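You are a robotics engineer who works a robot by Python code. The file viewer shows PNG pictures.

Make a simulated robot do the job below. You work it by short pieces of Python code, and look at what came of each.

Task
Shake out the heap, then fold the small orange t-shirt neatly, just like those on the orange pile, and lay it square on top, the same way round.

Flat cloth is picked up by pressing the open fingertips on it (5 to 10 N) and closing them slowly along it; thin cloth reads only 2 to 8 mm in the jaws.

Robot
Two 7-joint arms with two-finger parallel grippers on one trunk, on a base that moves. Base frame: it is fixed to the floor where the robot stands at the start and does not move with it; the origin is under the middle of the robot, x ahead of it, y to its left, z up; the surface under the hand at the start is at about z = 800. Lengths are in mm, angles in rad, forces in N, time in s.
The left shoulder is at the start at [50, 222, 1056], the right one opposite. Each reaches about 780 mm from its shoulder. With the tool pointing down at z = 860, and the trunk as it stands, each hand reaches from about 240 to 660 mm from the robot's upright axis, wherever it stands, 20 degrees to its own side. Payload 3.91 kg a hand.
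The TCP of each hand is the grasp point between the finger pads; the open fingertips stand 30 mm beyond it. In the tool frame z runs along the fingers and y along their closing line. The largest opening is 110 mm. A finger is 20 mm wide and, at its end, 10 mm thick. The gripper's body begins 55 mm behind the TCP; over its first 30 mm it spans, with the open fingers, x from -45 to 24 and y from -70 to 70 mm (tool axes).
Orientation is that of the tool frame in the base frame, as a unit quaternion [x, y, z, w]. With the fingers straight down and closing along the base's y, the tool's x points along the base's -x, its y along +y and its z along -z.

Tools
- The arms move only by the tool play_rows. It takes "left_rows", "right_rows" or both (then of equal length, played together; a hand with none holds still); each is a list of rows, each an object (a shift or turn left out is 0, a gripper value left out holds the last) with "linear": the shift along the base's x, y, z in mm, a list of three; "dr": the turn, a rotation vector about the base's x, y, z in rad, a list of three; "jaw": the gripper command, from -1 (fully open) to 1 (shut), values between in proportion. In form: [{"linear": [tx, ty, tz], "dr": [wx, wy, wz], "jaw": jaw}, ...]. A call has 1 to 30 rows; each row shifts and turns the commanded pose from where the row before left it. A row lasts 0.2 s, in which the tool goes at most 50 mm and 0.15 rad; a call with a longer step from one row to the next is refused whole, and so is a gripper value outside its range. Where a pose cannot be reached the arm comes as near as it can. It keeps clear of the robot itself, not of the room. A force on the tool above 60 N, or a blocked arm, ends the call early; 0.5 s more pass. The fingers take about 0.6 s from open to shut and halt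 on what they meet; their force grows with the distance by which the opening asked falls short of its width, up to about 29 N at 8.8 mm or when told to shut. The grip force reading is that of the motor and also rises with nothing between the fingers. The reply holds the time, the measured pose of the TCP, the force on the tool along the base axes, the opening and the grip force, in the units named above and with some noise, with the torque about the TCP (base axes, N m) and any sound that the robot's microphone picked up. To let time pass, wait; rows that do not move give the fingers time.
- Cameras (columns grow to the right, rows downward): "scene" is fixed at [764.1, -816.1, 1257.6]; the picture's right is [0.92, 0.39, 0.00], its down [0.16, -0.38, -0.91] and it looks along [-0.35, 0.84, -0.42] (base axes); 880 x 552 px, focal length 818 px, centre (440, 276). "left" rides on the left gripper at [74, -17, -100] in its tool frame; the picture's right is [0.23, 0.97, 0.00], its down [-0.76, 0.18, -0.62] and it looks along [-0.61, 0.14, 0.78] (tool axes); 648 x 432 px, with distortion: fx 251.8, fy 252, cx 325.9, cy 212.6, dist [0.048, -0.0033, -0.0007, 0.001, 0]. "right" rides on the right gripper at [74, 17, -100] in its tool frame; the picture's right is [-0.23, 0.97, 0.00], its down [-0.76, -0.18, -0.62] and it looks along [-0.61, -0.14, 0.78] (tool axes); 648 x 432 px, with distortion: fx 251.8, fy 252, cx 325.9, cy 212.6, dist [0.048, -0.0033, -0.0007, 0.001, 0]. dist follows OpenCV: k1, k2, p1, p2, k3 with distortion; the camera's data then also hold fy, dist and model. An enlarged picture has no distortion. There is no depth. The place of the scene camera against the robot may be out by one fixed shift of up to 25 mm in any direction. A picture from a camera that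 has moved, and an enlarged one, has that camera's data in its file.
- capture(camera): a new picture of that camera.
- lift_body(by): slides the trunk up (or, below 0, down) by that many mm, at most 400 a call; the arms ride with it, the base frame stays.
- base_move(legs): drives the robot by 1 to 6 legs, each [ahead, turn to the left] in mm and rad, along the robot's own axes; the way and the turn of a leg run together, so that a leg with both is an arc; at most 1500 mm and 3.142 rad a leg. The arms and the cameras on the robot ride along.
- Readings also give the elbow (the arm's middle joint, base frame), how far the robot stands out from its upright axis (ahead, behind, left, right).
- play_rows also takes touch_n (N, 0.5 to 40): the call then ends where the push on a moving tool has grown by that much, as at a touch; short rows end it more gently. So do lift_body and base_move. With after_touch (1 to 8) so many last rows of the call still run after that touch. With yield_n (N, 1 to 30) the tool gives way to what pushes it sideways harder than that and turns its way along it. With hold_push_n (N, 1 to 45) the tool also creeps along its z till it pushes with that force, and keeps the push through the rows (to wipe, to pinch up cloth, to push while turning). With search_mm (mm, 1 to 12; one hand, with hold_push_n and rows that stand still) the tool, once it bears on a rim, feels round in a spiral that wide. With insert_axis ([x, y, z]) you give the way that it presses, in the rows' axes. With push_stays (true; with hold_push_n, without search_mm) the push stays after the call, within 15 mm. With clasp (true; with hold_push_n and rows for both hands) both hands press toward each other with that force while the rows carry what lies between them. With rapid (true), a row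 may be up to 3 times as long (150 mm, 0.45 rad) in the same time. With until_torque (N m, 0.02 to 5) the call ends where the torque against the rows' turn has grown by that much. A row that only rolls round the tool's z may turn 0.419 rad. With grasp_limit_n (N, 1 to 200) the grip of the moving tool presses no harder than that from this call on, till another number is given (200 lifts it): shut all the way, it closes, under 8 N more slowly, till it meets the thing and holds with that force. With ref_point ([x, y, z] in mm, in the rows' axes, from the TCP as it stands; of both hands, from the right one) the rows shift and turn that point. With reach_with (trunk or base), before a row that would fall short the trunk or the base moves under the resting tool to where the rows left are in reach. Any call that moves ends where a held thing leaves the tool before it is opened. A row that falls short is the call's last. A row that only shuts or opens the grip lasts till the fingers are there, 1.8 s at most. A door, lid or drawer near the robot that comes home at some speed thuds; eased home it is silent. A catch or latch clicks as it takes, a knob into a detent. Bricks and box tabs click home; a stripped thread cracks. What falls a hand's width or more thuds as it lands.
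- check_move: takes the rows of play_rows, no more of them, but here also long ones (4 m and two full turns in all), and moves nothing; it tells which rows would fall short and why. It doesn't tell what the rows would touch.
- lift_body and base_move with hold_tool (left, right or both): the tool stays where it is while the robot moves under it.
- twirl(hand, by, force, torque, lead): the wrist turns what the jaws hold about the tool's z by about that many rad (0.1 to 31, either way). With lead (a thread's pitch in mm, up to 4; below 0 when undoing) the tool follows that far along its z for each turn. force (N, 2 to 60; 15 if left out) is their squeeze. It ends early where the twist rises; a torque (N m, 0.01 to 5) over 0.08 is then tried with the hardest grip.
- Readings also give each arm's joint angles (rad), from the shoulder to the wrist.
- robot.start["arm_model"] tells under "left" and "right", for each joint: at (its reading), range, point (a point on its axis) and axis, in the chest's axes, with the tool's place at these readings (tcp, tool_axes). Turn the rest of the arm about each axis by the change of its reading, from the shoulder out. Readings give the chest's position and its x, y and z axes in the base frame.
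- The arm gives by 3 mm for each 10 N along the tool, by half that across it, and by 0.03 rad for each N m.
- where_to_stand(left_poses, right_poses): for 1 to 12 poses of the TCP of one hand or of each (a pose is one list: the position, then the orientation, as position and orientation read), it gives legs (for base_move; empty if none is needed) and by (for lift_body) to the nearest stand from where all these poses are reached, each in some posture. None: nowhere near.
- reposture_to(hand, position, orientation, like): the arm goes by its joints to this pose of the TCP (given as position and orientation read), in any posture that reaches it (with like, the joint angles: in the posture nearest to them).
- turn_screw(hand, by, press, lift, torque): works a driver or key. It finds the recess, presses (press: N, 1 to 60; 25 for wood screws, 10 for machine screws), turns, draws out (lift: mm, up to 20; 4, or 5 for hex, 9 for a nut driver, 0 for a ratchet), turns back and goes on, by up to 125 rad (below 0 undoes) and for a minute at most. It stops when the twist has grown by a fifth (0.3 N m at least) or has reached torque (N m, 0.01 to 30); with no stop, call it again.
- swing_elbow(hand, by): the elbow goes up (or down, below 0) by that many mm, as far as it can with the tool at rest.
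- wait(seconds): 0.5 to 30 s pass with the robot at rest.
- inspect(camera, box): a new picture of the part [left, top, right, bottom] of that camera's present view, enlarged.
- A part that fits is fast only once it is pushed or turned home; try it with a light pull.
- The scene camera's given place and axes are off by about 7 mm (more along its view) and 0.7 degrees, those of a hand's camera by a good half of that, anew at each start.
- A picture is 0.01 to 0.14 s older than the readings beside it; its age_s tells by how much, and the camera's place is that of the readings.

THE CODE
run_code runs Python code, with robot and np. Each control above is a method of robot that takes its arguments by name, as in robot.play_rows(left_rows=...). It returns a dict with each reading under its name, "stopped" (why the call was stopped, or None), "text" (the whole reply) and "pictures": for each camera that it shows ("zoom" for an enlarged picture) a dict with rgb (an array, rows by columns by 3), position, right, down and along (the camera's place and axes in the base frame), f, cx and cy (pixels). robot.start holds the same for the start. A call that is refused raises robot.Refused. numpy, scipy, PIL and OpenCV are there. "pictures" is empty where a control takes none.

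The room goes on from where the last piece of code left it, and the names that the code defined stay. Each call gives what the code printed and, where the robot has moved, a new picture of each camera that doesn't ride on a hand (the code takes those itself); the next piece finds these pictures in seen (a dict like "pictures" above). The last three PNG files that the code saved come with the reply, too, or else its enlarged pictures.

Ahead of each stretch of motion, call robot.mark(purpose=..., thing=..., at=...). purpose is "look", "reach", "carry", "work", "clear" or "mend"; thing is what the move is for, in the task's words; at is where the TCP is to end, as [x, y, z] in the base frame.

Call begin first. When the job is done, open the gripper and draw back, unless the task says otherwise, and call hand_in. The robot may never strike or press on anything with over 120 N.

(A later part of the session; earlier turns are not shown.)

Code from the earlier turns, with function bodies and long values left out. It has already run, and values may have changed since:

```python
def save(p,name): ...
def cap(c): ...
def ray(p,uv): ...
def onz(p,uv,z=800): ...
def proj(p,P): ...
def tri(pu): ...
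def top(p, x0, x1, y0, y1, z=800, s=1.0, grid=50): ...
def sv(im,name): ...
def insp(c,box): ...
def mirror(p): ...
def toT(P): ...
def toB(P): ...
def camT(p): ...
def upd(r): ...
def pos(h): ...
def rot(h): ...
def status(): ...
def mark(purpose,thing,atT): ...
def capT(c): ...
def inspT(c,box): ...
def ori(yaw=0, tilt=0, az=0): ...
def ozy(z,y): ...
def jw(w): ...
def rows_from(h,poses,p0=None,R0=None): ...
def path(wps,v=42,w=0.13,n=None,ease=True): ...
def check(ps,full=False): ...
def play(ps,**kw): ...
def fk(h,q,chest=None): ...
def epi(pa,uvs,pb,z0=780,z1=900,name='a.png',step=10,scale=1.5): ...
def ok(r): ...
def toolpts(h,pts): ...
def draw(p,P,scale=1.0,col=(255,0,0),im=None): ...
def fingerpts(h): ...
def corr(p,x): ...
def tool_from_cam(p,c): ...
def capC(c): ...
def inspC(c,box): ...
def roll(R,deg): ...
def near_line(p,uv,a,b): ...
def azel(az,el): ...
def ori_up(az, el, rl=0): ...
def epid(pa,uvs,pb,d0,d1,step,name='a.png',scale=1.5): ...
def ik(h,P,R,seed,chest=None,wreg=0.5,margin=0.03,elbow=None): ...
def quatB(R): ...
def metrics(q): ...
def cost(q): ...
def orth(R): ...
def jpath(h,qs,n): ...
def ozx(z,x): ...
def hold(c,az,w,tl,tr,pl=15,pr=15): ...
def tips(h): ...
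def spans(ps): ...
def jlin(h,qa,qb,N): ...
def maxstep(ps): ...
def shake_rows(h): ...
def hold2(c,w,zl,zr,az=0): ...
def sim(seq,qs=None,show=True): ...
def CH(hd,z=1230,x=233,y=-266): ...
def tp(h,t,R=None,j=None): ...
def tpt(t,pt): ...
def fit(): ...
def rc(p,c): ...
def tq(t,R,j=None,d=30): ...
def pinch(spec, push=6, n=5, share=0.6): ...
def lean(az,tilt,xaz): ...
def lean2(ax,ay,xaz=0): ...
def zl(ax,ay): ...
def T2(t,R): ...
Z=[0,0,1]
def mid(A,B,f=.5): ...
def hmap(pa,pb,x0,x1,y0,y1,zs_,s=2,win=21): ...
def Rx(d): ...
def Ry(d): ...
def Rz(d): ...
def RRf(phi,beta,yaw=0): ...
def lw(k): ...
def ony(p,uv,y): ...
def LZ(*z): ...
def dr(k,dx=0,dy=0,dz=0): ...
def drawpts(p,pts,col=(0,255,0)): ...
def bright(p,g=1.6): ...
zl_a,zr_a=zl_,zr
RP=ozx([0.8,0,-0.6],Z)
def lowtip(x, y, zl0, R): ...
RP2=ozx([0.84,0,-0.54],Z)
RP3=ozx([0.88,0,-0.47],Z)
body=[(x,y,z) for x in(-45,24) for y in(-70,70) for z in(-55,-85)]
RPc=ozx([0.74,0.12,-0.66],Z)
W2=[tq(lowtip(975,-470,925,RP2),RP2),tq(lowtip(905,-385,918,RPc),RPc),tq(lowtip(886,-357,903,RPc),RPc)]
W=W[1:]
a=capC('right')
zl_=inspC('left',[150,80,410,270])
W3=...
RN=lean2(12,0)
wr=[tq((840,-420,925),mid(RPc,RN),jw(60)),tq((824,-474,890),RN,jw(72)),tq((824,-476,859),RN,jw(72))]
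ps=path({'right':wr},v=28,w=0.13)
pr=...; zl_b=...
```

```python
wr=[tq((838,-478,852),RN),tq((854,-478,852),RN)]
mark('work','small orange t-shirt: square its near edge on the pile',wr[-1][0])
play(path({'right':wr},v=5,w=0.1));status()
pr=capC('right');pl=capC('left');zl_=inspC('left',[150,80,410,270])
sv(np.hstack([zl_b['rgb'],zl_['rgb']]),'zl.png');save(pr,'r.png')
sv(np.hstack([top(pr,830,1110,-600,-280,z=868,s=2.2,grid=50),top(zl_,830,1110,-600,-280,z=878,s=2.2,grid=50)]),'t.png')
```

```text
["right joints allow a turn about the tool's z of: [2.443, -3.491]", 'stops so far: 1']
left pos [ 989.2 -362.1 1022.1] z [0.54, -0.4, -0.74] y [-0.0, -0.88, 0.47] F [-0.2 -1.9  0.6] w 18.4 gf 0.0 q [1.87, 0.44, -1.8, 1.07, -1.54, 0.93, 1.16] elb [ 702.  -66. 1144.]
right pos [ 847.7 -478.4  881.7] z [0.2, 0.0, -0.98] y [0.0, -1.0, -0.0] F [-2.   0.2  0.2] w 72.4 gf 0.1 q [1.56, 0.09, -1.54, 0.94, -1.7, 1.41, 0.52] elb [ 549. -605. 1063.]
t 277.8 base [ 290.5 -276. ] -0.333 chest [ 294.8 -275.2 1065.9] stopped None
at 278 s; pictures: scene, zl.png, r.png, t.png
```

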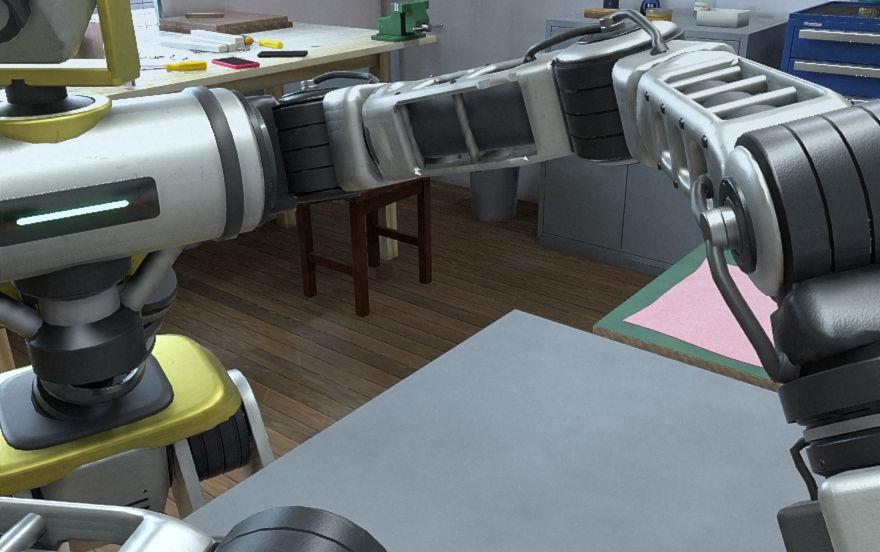

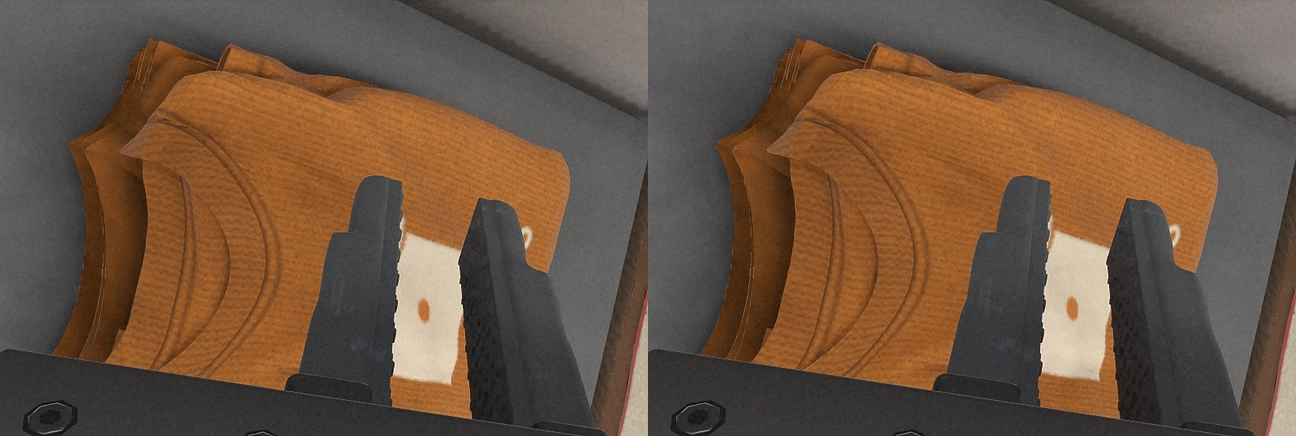

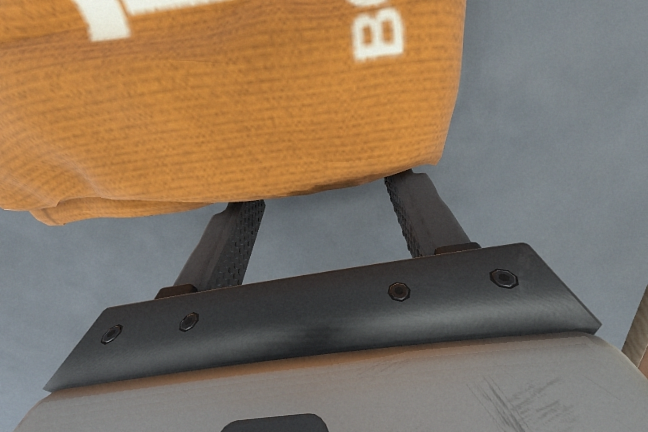

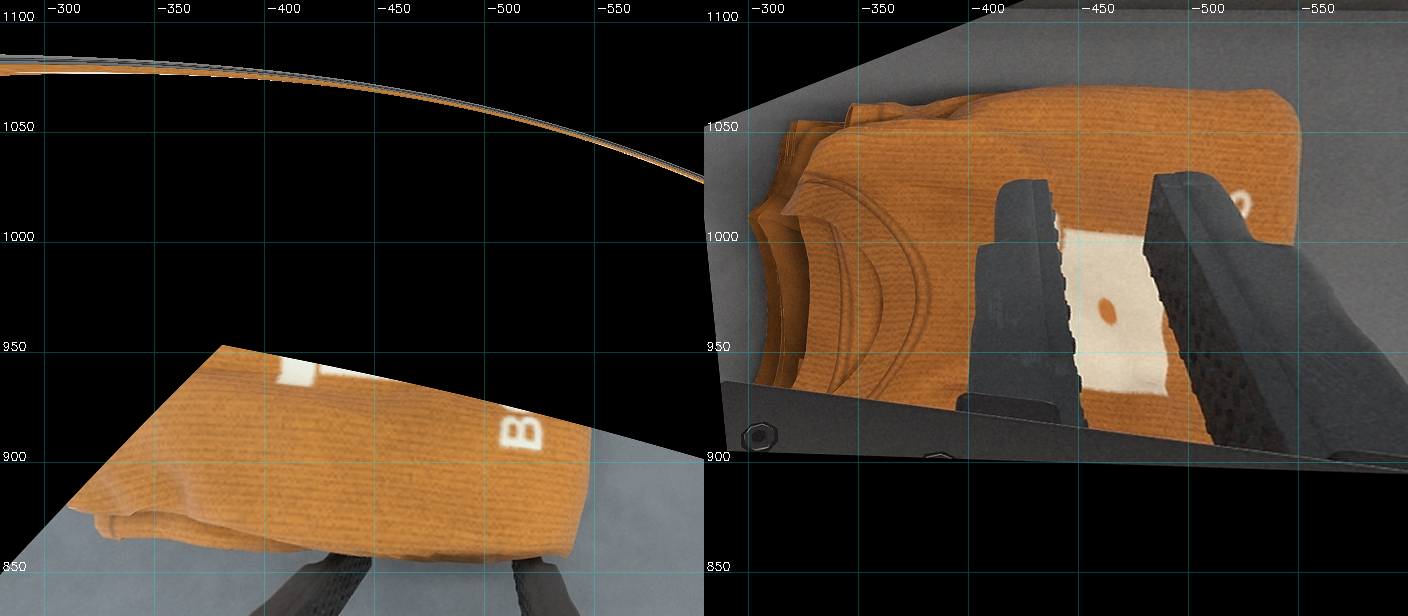

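```python
wr=[tq((857,-478,853),RN),tq((860,-478,854),RN),tq((860,-478,854),RN)]
play({'right':wr})
RE=lean2(48,0)
wr=[tq((838,-478,858),RN),tq((815,-465,900),mid(RN,RE,.5),jw(100)),tq((815,-440,965),RE,-1)]
mark('clear','small orange t-shirt',wr[-1][0])
play(path({'right':wr},v=22,w=0.12));status()
pr=capC('right');pl=capC('left');zl_=inspC('left',[150,80,410,270])
zr=inspC('right',[130,0,520,270])
sv(np.hstack([zl_['rgb'],zr['rgb']]),'zl.png');save(pr,'r.png')
sv(np.hstack([top(pr,830,1110,-600,-280,z=868,s=2.2,grid=50),top(zl_,830,1110,-600,-280,z=878,s=2.2,grid=50)]),'t.png')
```

```text
["right joints allow a turn about the tool's z of: [2.443, -3.491]", 'stops so far: 1']
["right joints allow a turn about the tool's z of: [2.443, -4.887]", 'stops so far: 1']
left pos [ 989.2 -362.2 1022. ] z [0.54, -0.4, -0.75] y [-0.0, -0.88, 0.47] F [-0.2 -2.   0.9] w 18.4 gf 0.0 q [1.87, 0.44, -1.8, 1.07, -1.54, 0.93, 1.16] elb [ 702.  -66. 1144.]
right pos [ 792.5 -440.5  985. ] z [0.75, 0.0, -0.67] y [0.0, -1.0, -0.0] F [ 0.2 -0.6  0.6] w 110.2 gf 0.0 q [1.68, 0.41, -1.55, 1.83, -2.23, 1.25, 1.21] elb [ 501. -687. 1098.]
t 280.9 base [ 290.5 -276. ] -0.333 chest [ 294.9 -275.3 1066.5] stopped None
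at 281 s; pictures: scene, zl.png, r.png, t.png
```

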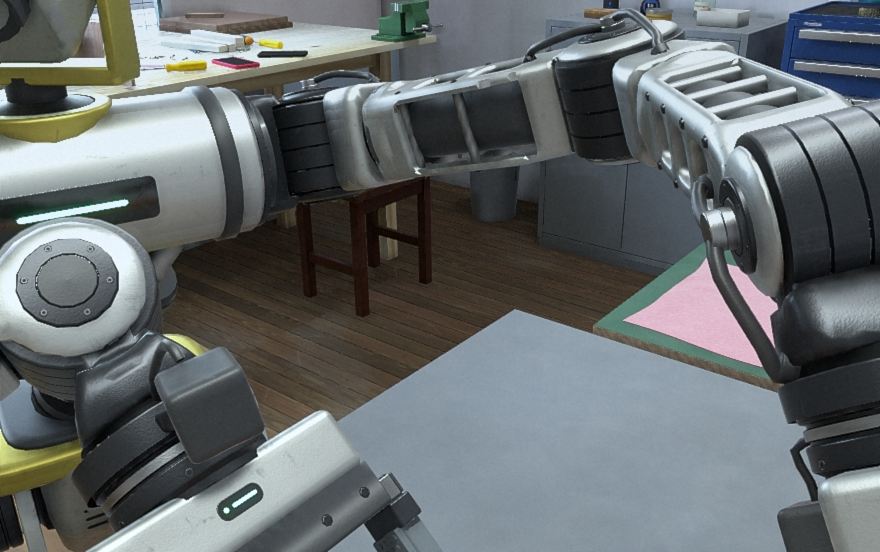

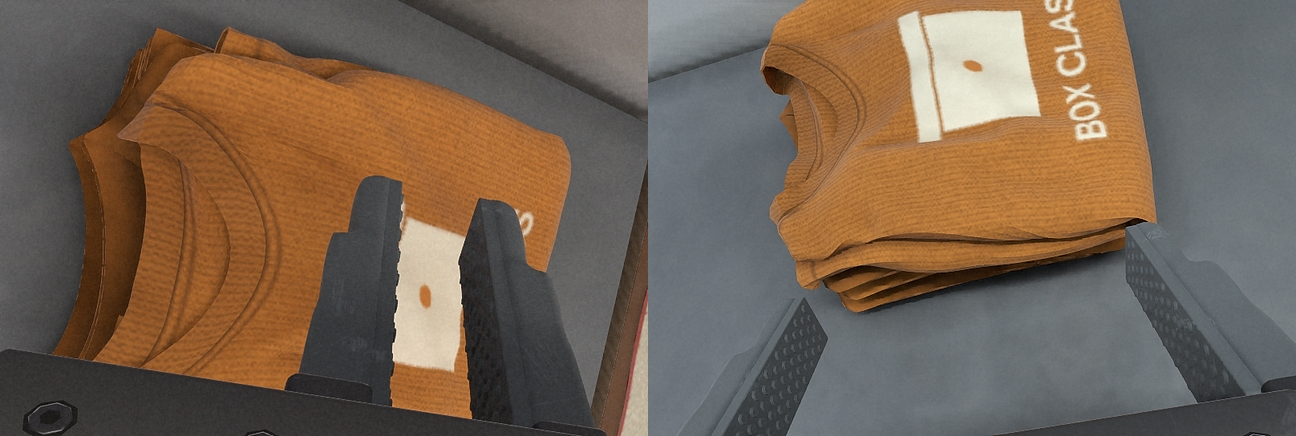

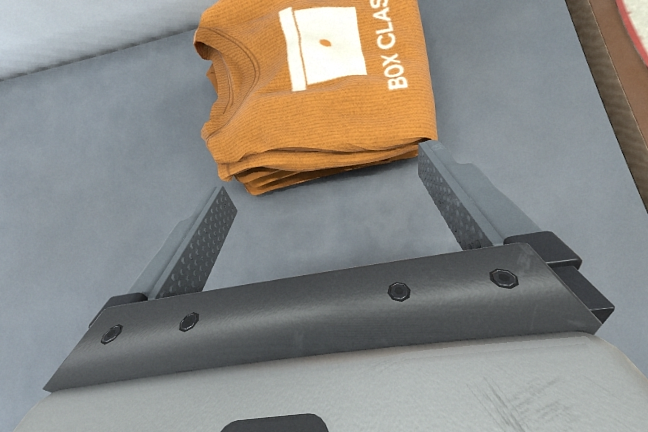

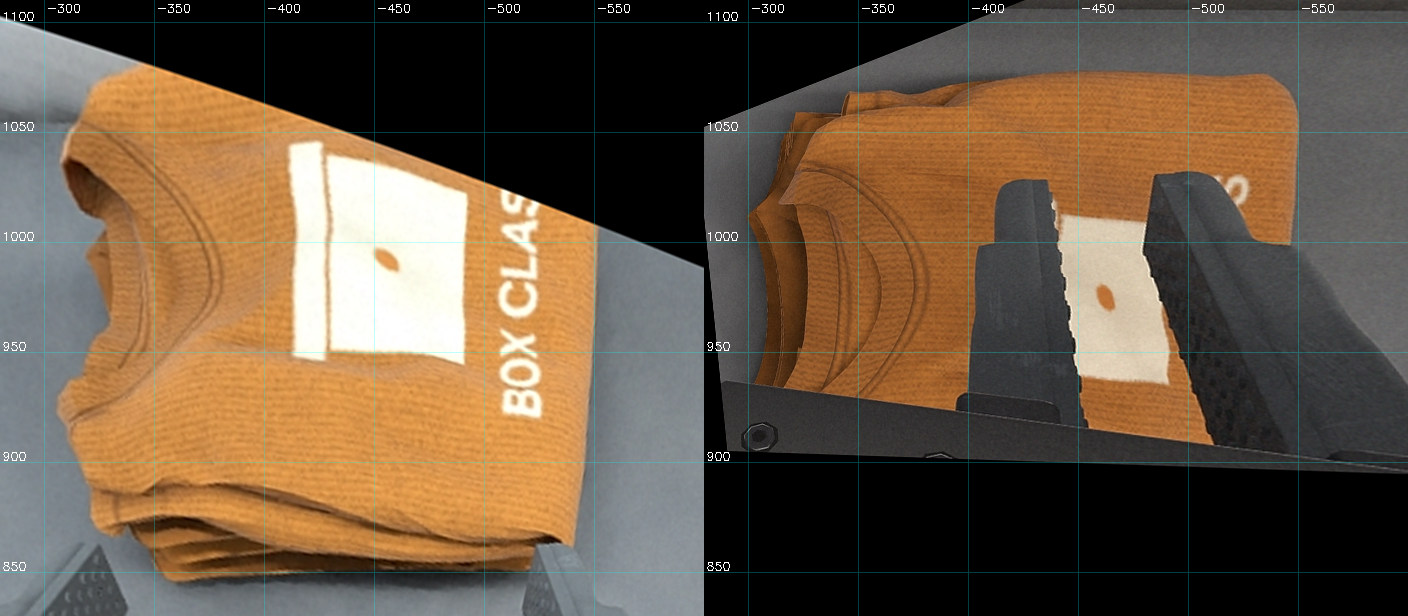

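```python
print('dot',tri([(zl_,(425,296)),(zr,(325,66))]))
print('print bottom near',tri([(zl_,(453,371)),(zr,(391,117))]))
print('neck tip far',tri([(zl_,(118,135)),(zr,(114,66))]))
Hm,Q=hmap(zl_,zr,900,1080,-560,-300,np.arange(845,910,1.0))
print('   x\\y',[y for y in range(-320,-560,-20)])
for x in range(1070,900,-20):
    print(x,[int(Hm[(1080-x)*2,(-300-y)*2]-800) if Q[(1080-x)*2,(-300-y)*2]>0.45 else '.' for y in range(-320,-560,-20)])
z3=inspC('right',[180,0,330,200]);z4=inspC('right',[300,60,460,200])
sv(np.hstack([z3['rgb'],z4['rgb']]),'a.png')
```

```text
dot (array([ 975.2, -456.9,  885.4]), [0.4, 0.4])
print bottom near (array([ 935.6, -489. ,  879.6]), [0.6, 0.6])
neck tip far (array([1019.6, -316.5,  882.4]), [3.3, 3.3])
   x\y [-320, -340, -360, -380, -400, -420, -440, -460, -480, -500, -520, -540]
1070 ['.', '.', '.', '.', '.', '.', '.', '.', '.', '.', '.', '.']
1050 ['.', '.', '.', '.', '.', '.', '.', '.', '.', '.', '.', '.']
1030 [83, 81, '.', '.', '.', '.', '.', '.', '.', '.', '.', '.']
1010 ['.', 78, '.', '.', '.', 53, 92, 88, '.', 64, '.', '.']
990 [65, '.', 75, 75, '.', '.', 91, 83, 66, 67, '.', '.']
970 [65, '.', 73, 74, '.', '.', 96, 86, 76, '.', '.', '.']
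950 [73, '.', '.', '.', '.', '.', 99, 83, 80, '.', '.', '.']
930 ['.', '.', '.', '.', 97, 89, 104, 106, 81, '.', '.', '.']
910 ['.', '.', '.', '.', '.', '.', '.', '.', '.', '.', '.', '.']
at 281 s; pictures: a.png
```

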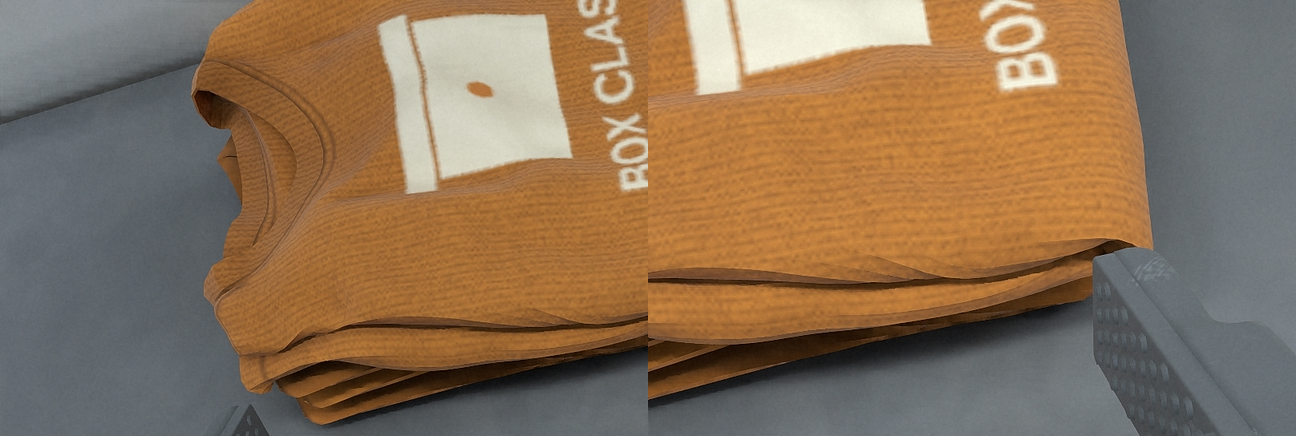

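```python
wl=[tq((860,-235,1010),lean2(42,-30),-1)];wr=[tq((765,-470,1005),lean2(52,0),-1)]
ps=path({'left':wl,'right':wr},v=30,w=0.1)
if ok(check(ps)):
    mark('clear','small orange t-shirt',wl[-1][0])
    play(ps);status()
    pr=capC('right');pl=capC('left')
    sv(np.hstack([pl['rgb'],pr['rgb']]),'l.png')
    def boxof(p,pad=12):
        uv=proj(p,np.array([(x,y,z) for x in(850,1085) for y in(-560,-295) for z in(800,895)],float))
        return [uv[:,0].min()-pad,max(0,uv[:,1].min()-pad),uv[:,0].max()+pad,uv[:,1].max()+pad]
    zl_=inspC('left',boxof(pl));zr=inspC('right',boxof(pr))
    sv(np.hstack([zl_['rgb'],zr['rgb']]),'z.png')
    sv(np.hstack([top(zl_,830,1110,-600,-280,z=876,s=2.2,grid=50),top(zr,830,1110,-600,-280,z=876,s=2.2,grid=50)]),'t.png')
```

```text
check 8 rows: every row is in reach
["left joints allow a turn about the tool's z of: [4.712, -1.396]", "right joints allow a turn about the tool's z of: [2.443, -4.887]", 'stops so far: 1']
left pos [ 841.5 -223.3 1030.6] z [0.62, -0.39, -0.68] y [-0.0, -0.87, 0.5] F [ 1.9 -3.   0. ] w 110.2 gf 0.1 q [2.13, 1.11, -1.89, 2.08, -1.85, 1.02, 1.61] elb [ 621.  121. 1139.]
right pos [ 741.3 -470.3 1023.8] z [0.78, 0.0, -0.62] y [-0.0, -1.0, -0.0] F [-0.4 -0.8  0.4] w 110.2 gf 0.1 q [1.74, 0.59, -1.48, 2.07, -2.2, 1.32, 1.24] elb [ 462. -726. 1111.]
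t 283.0 base [ 290.5 -276. ] -0.333 chest [ 294.9 -275.3 1065.8] stopped None
at 283 s; pictures: scene, l.png, z.png, t.png
```

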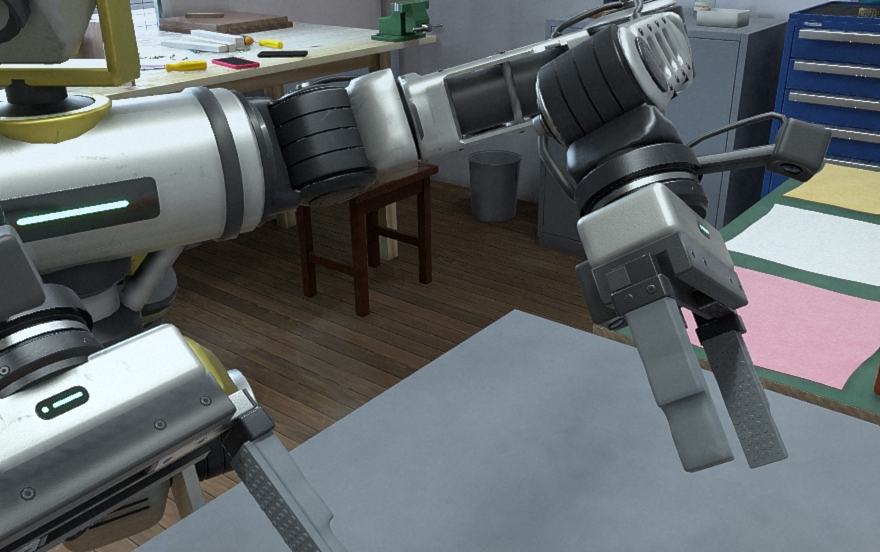

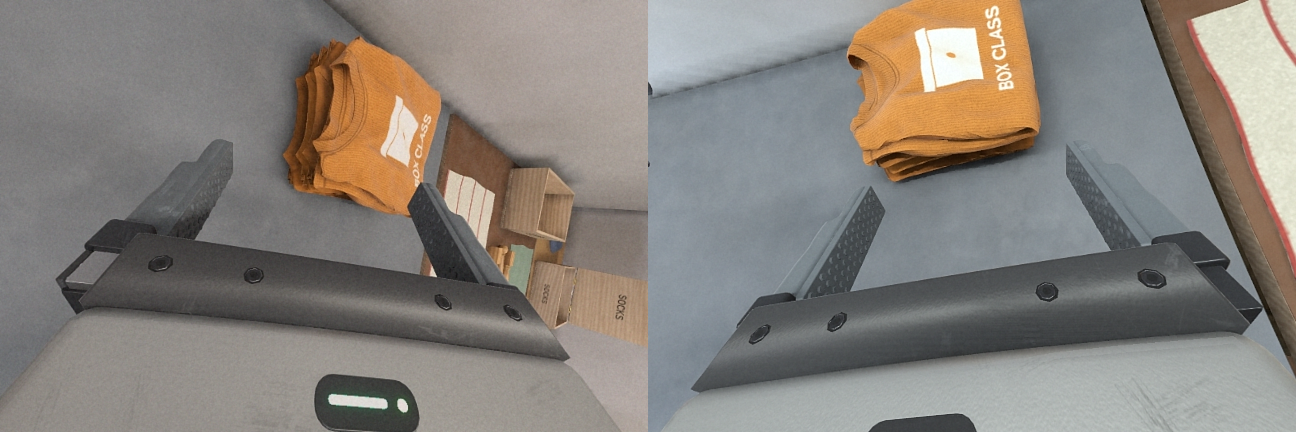

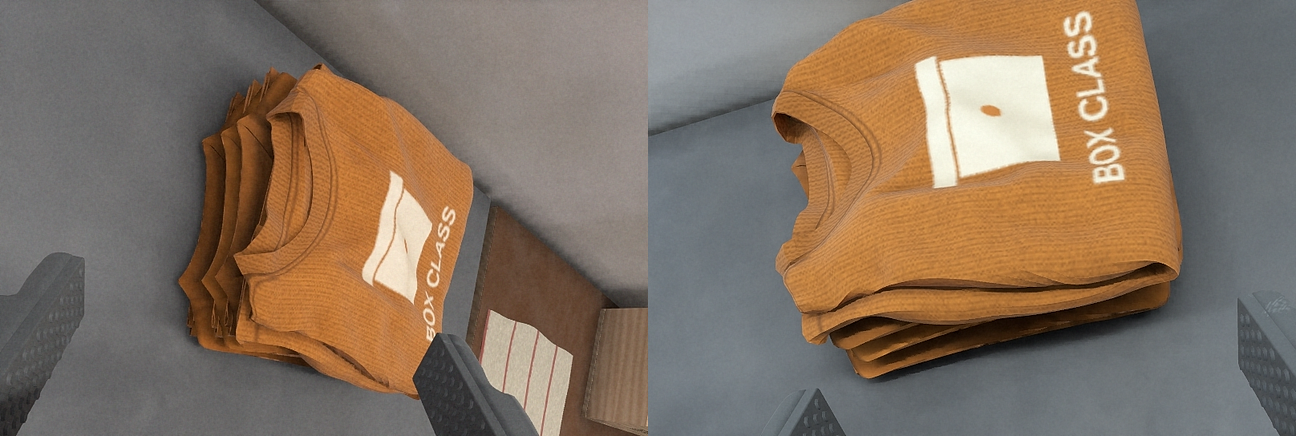

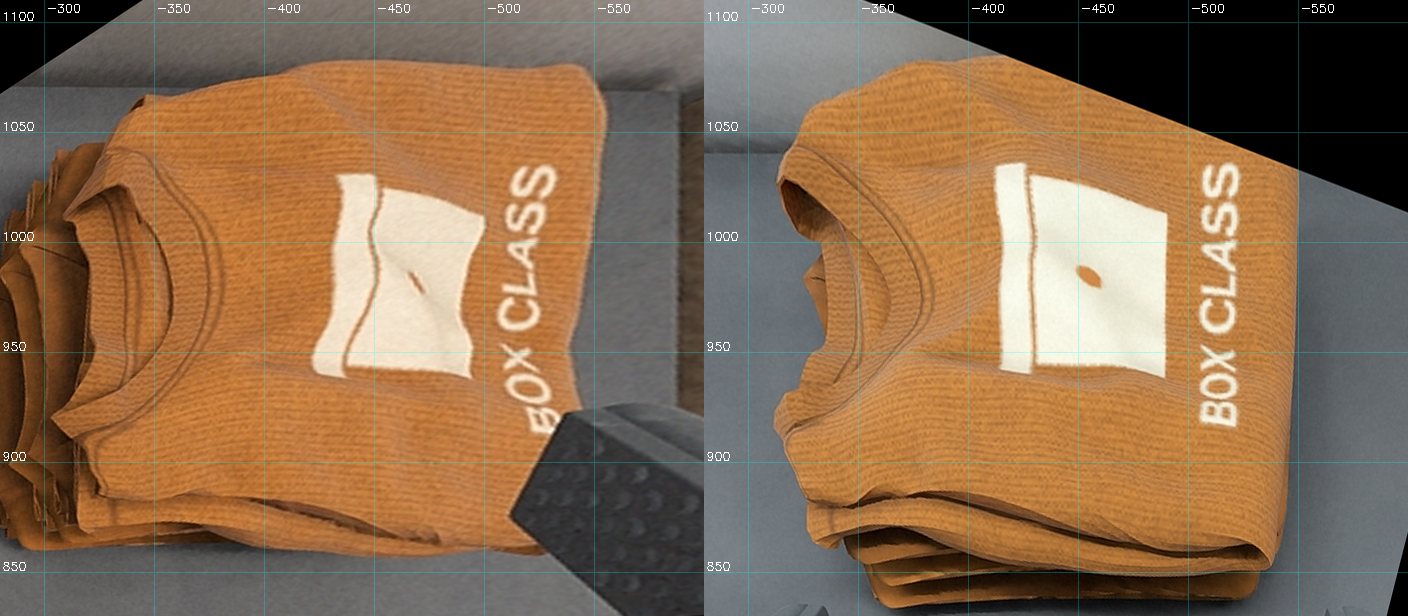

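Request:
hand_in()

```text
Handed in.
```

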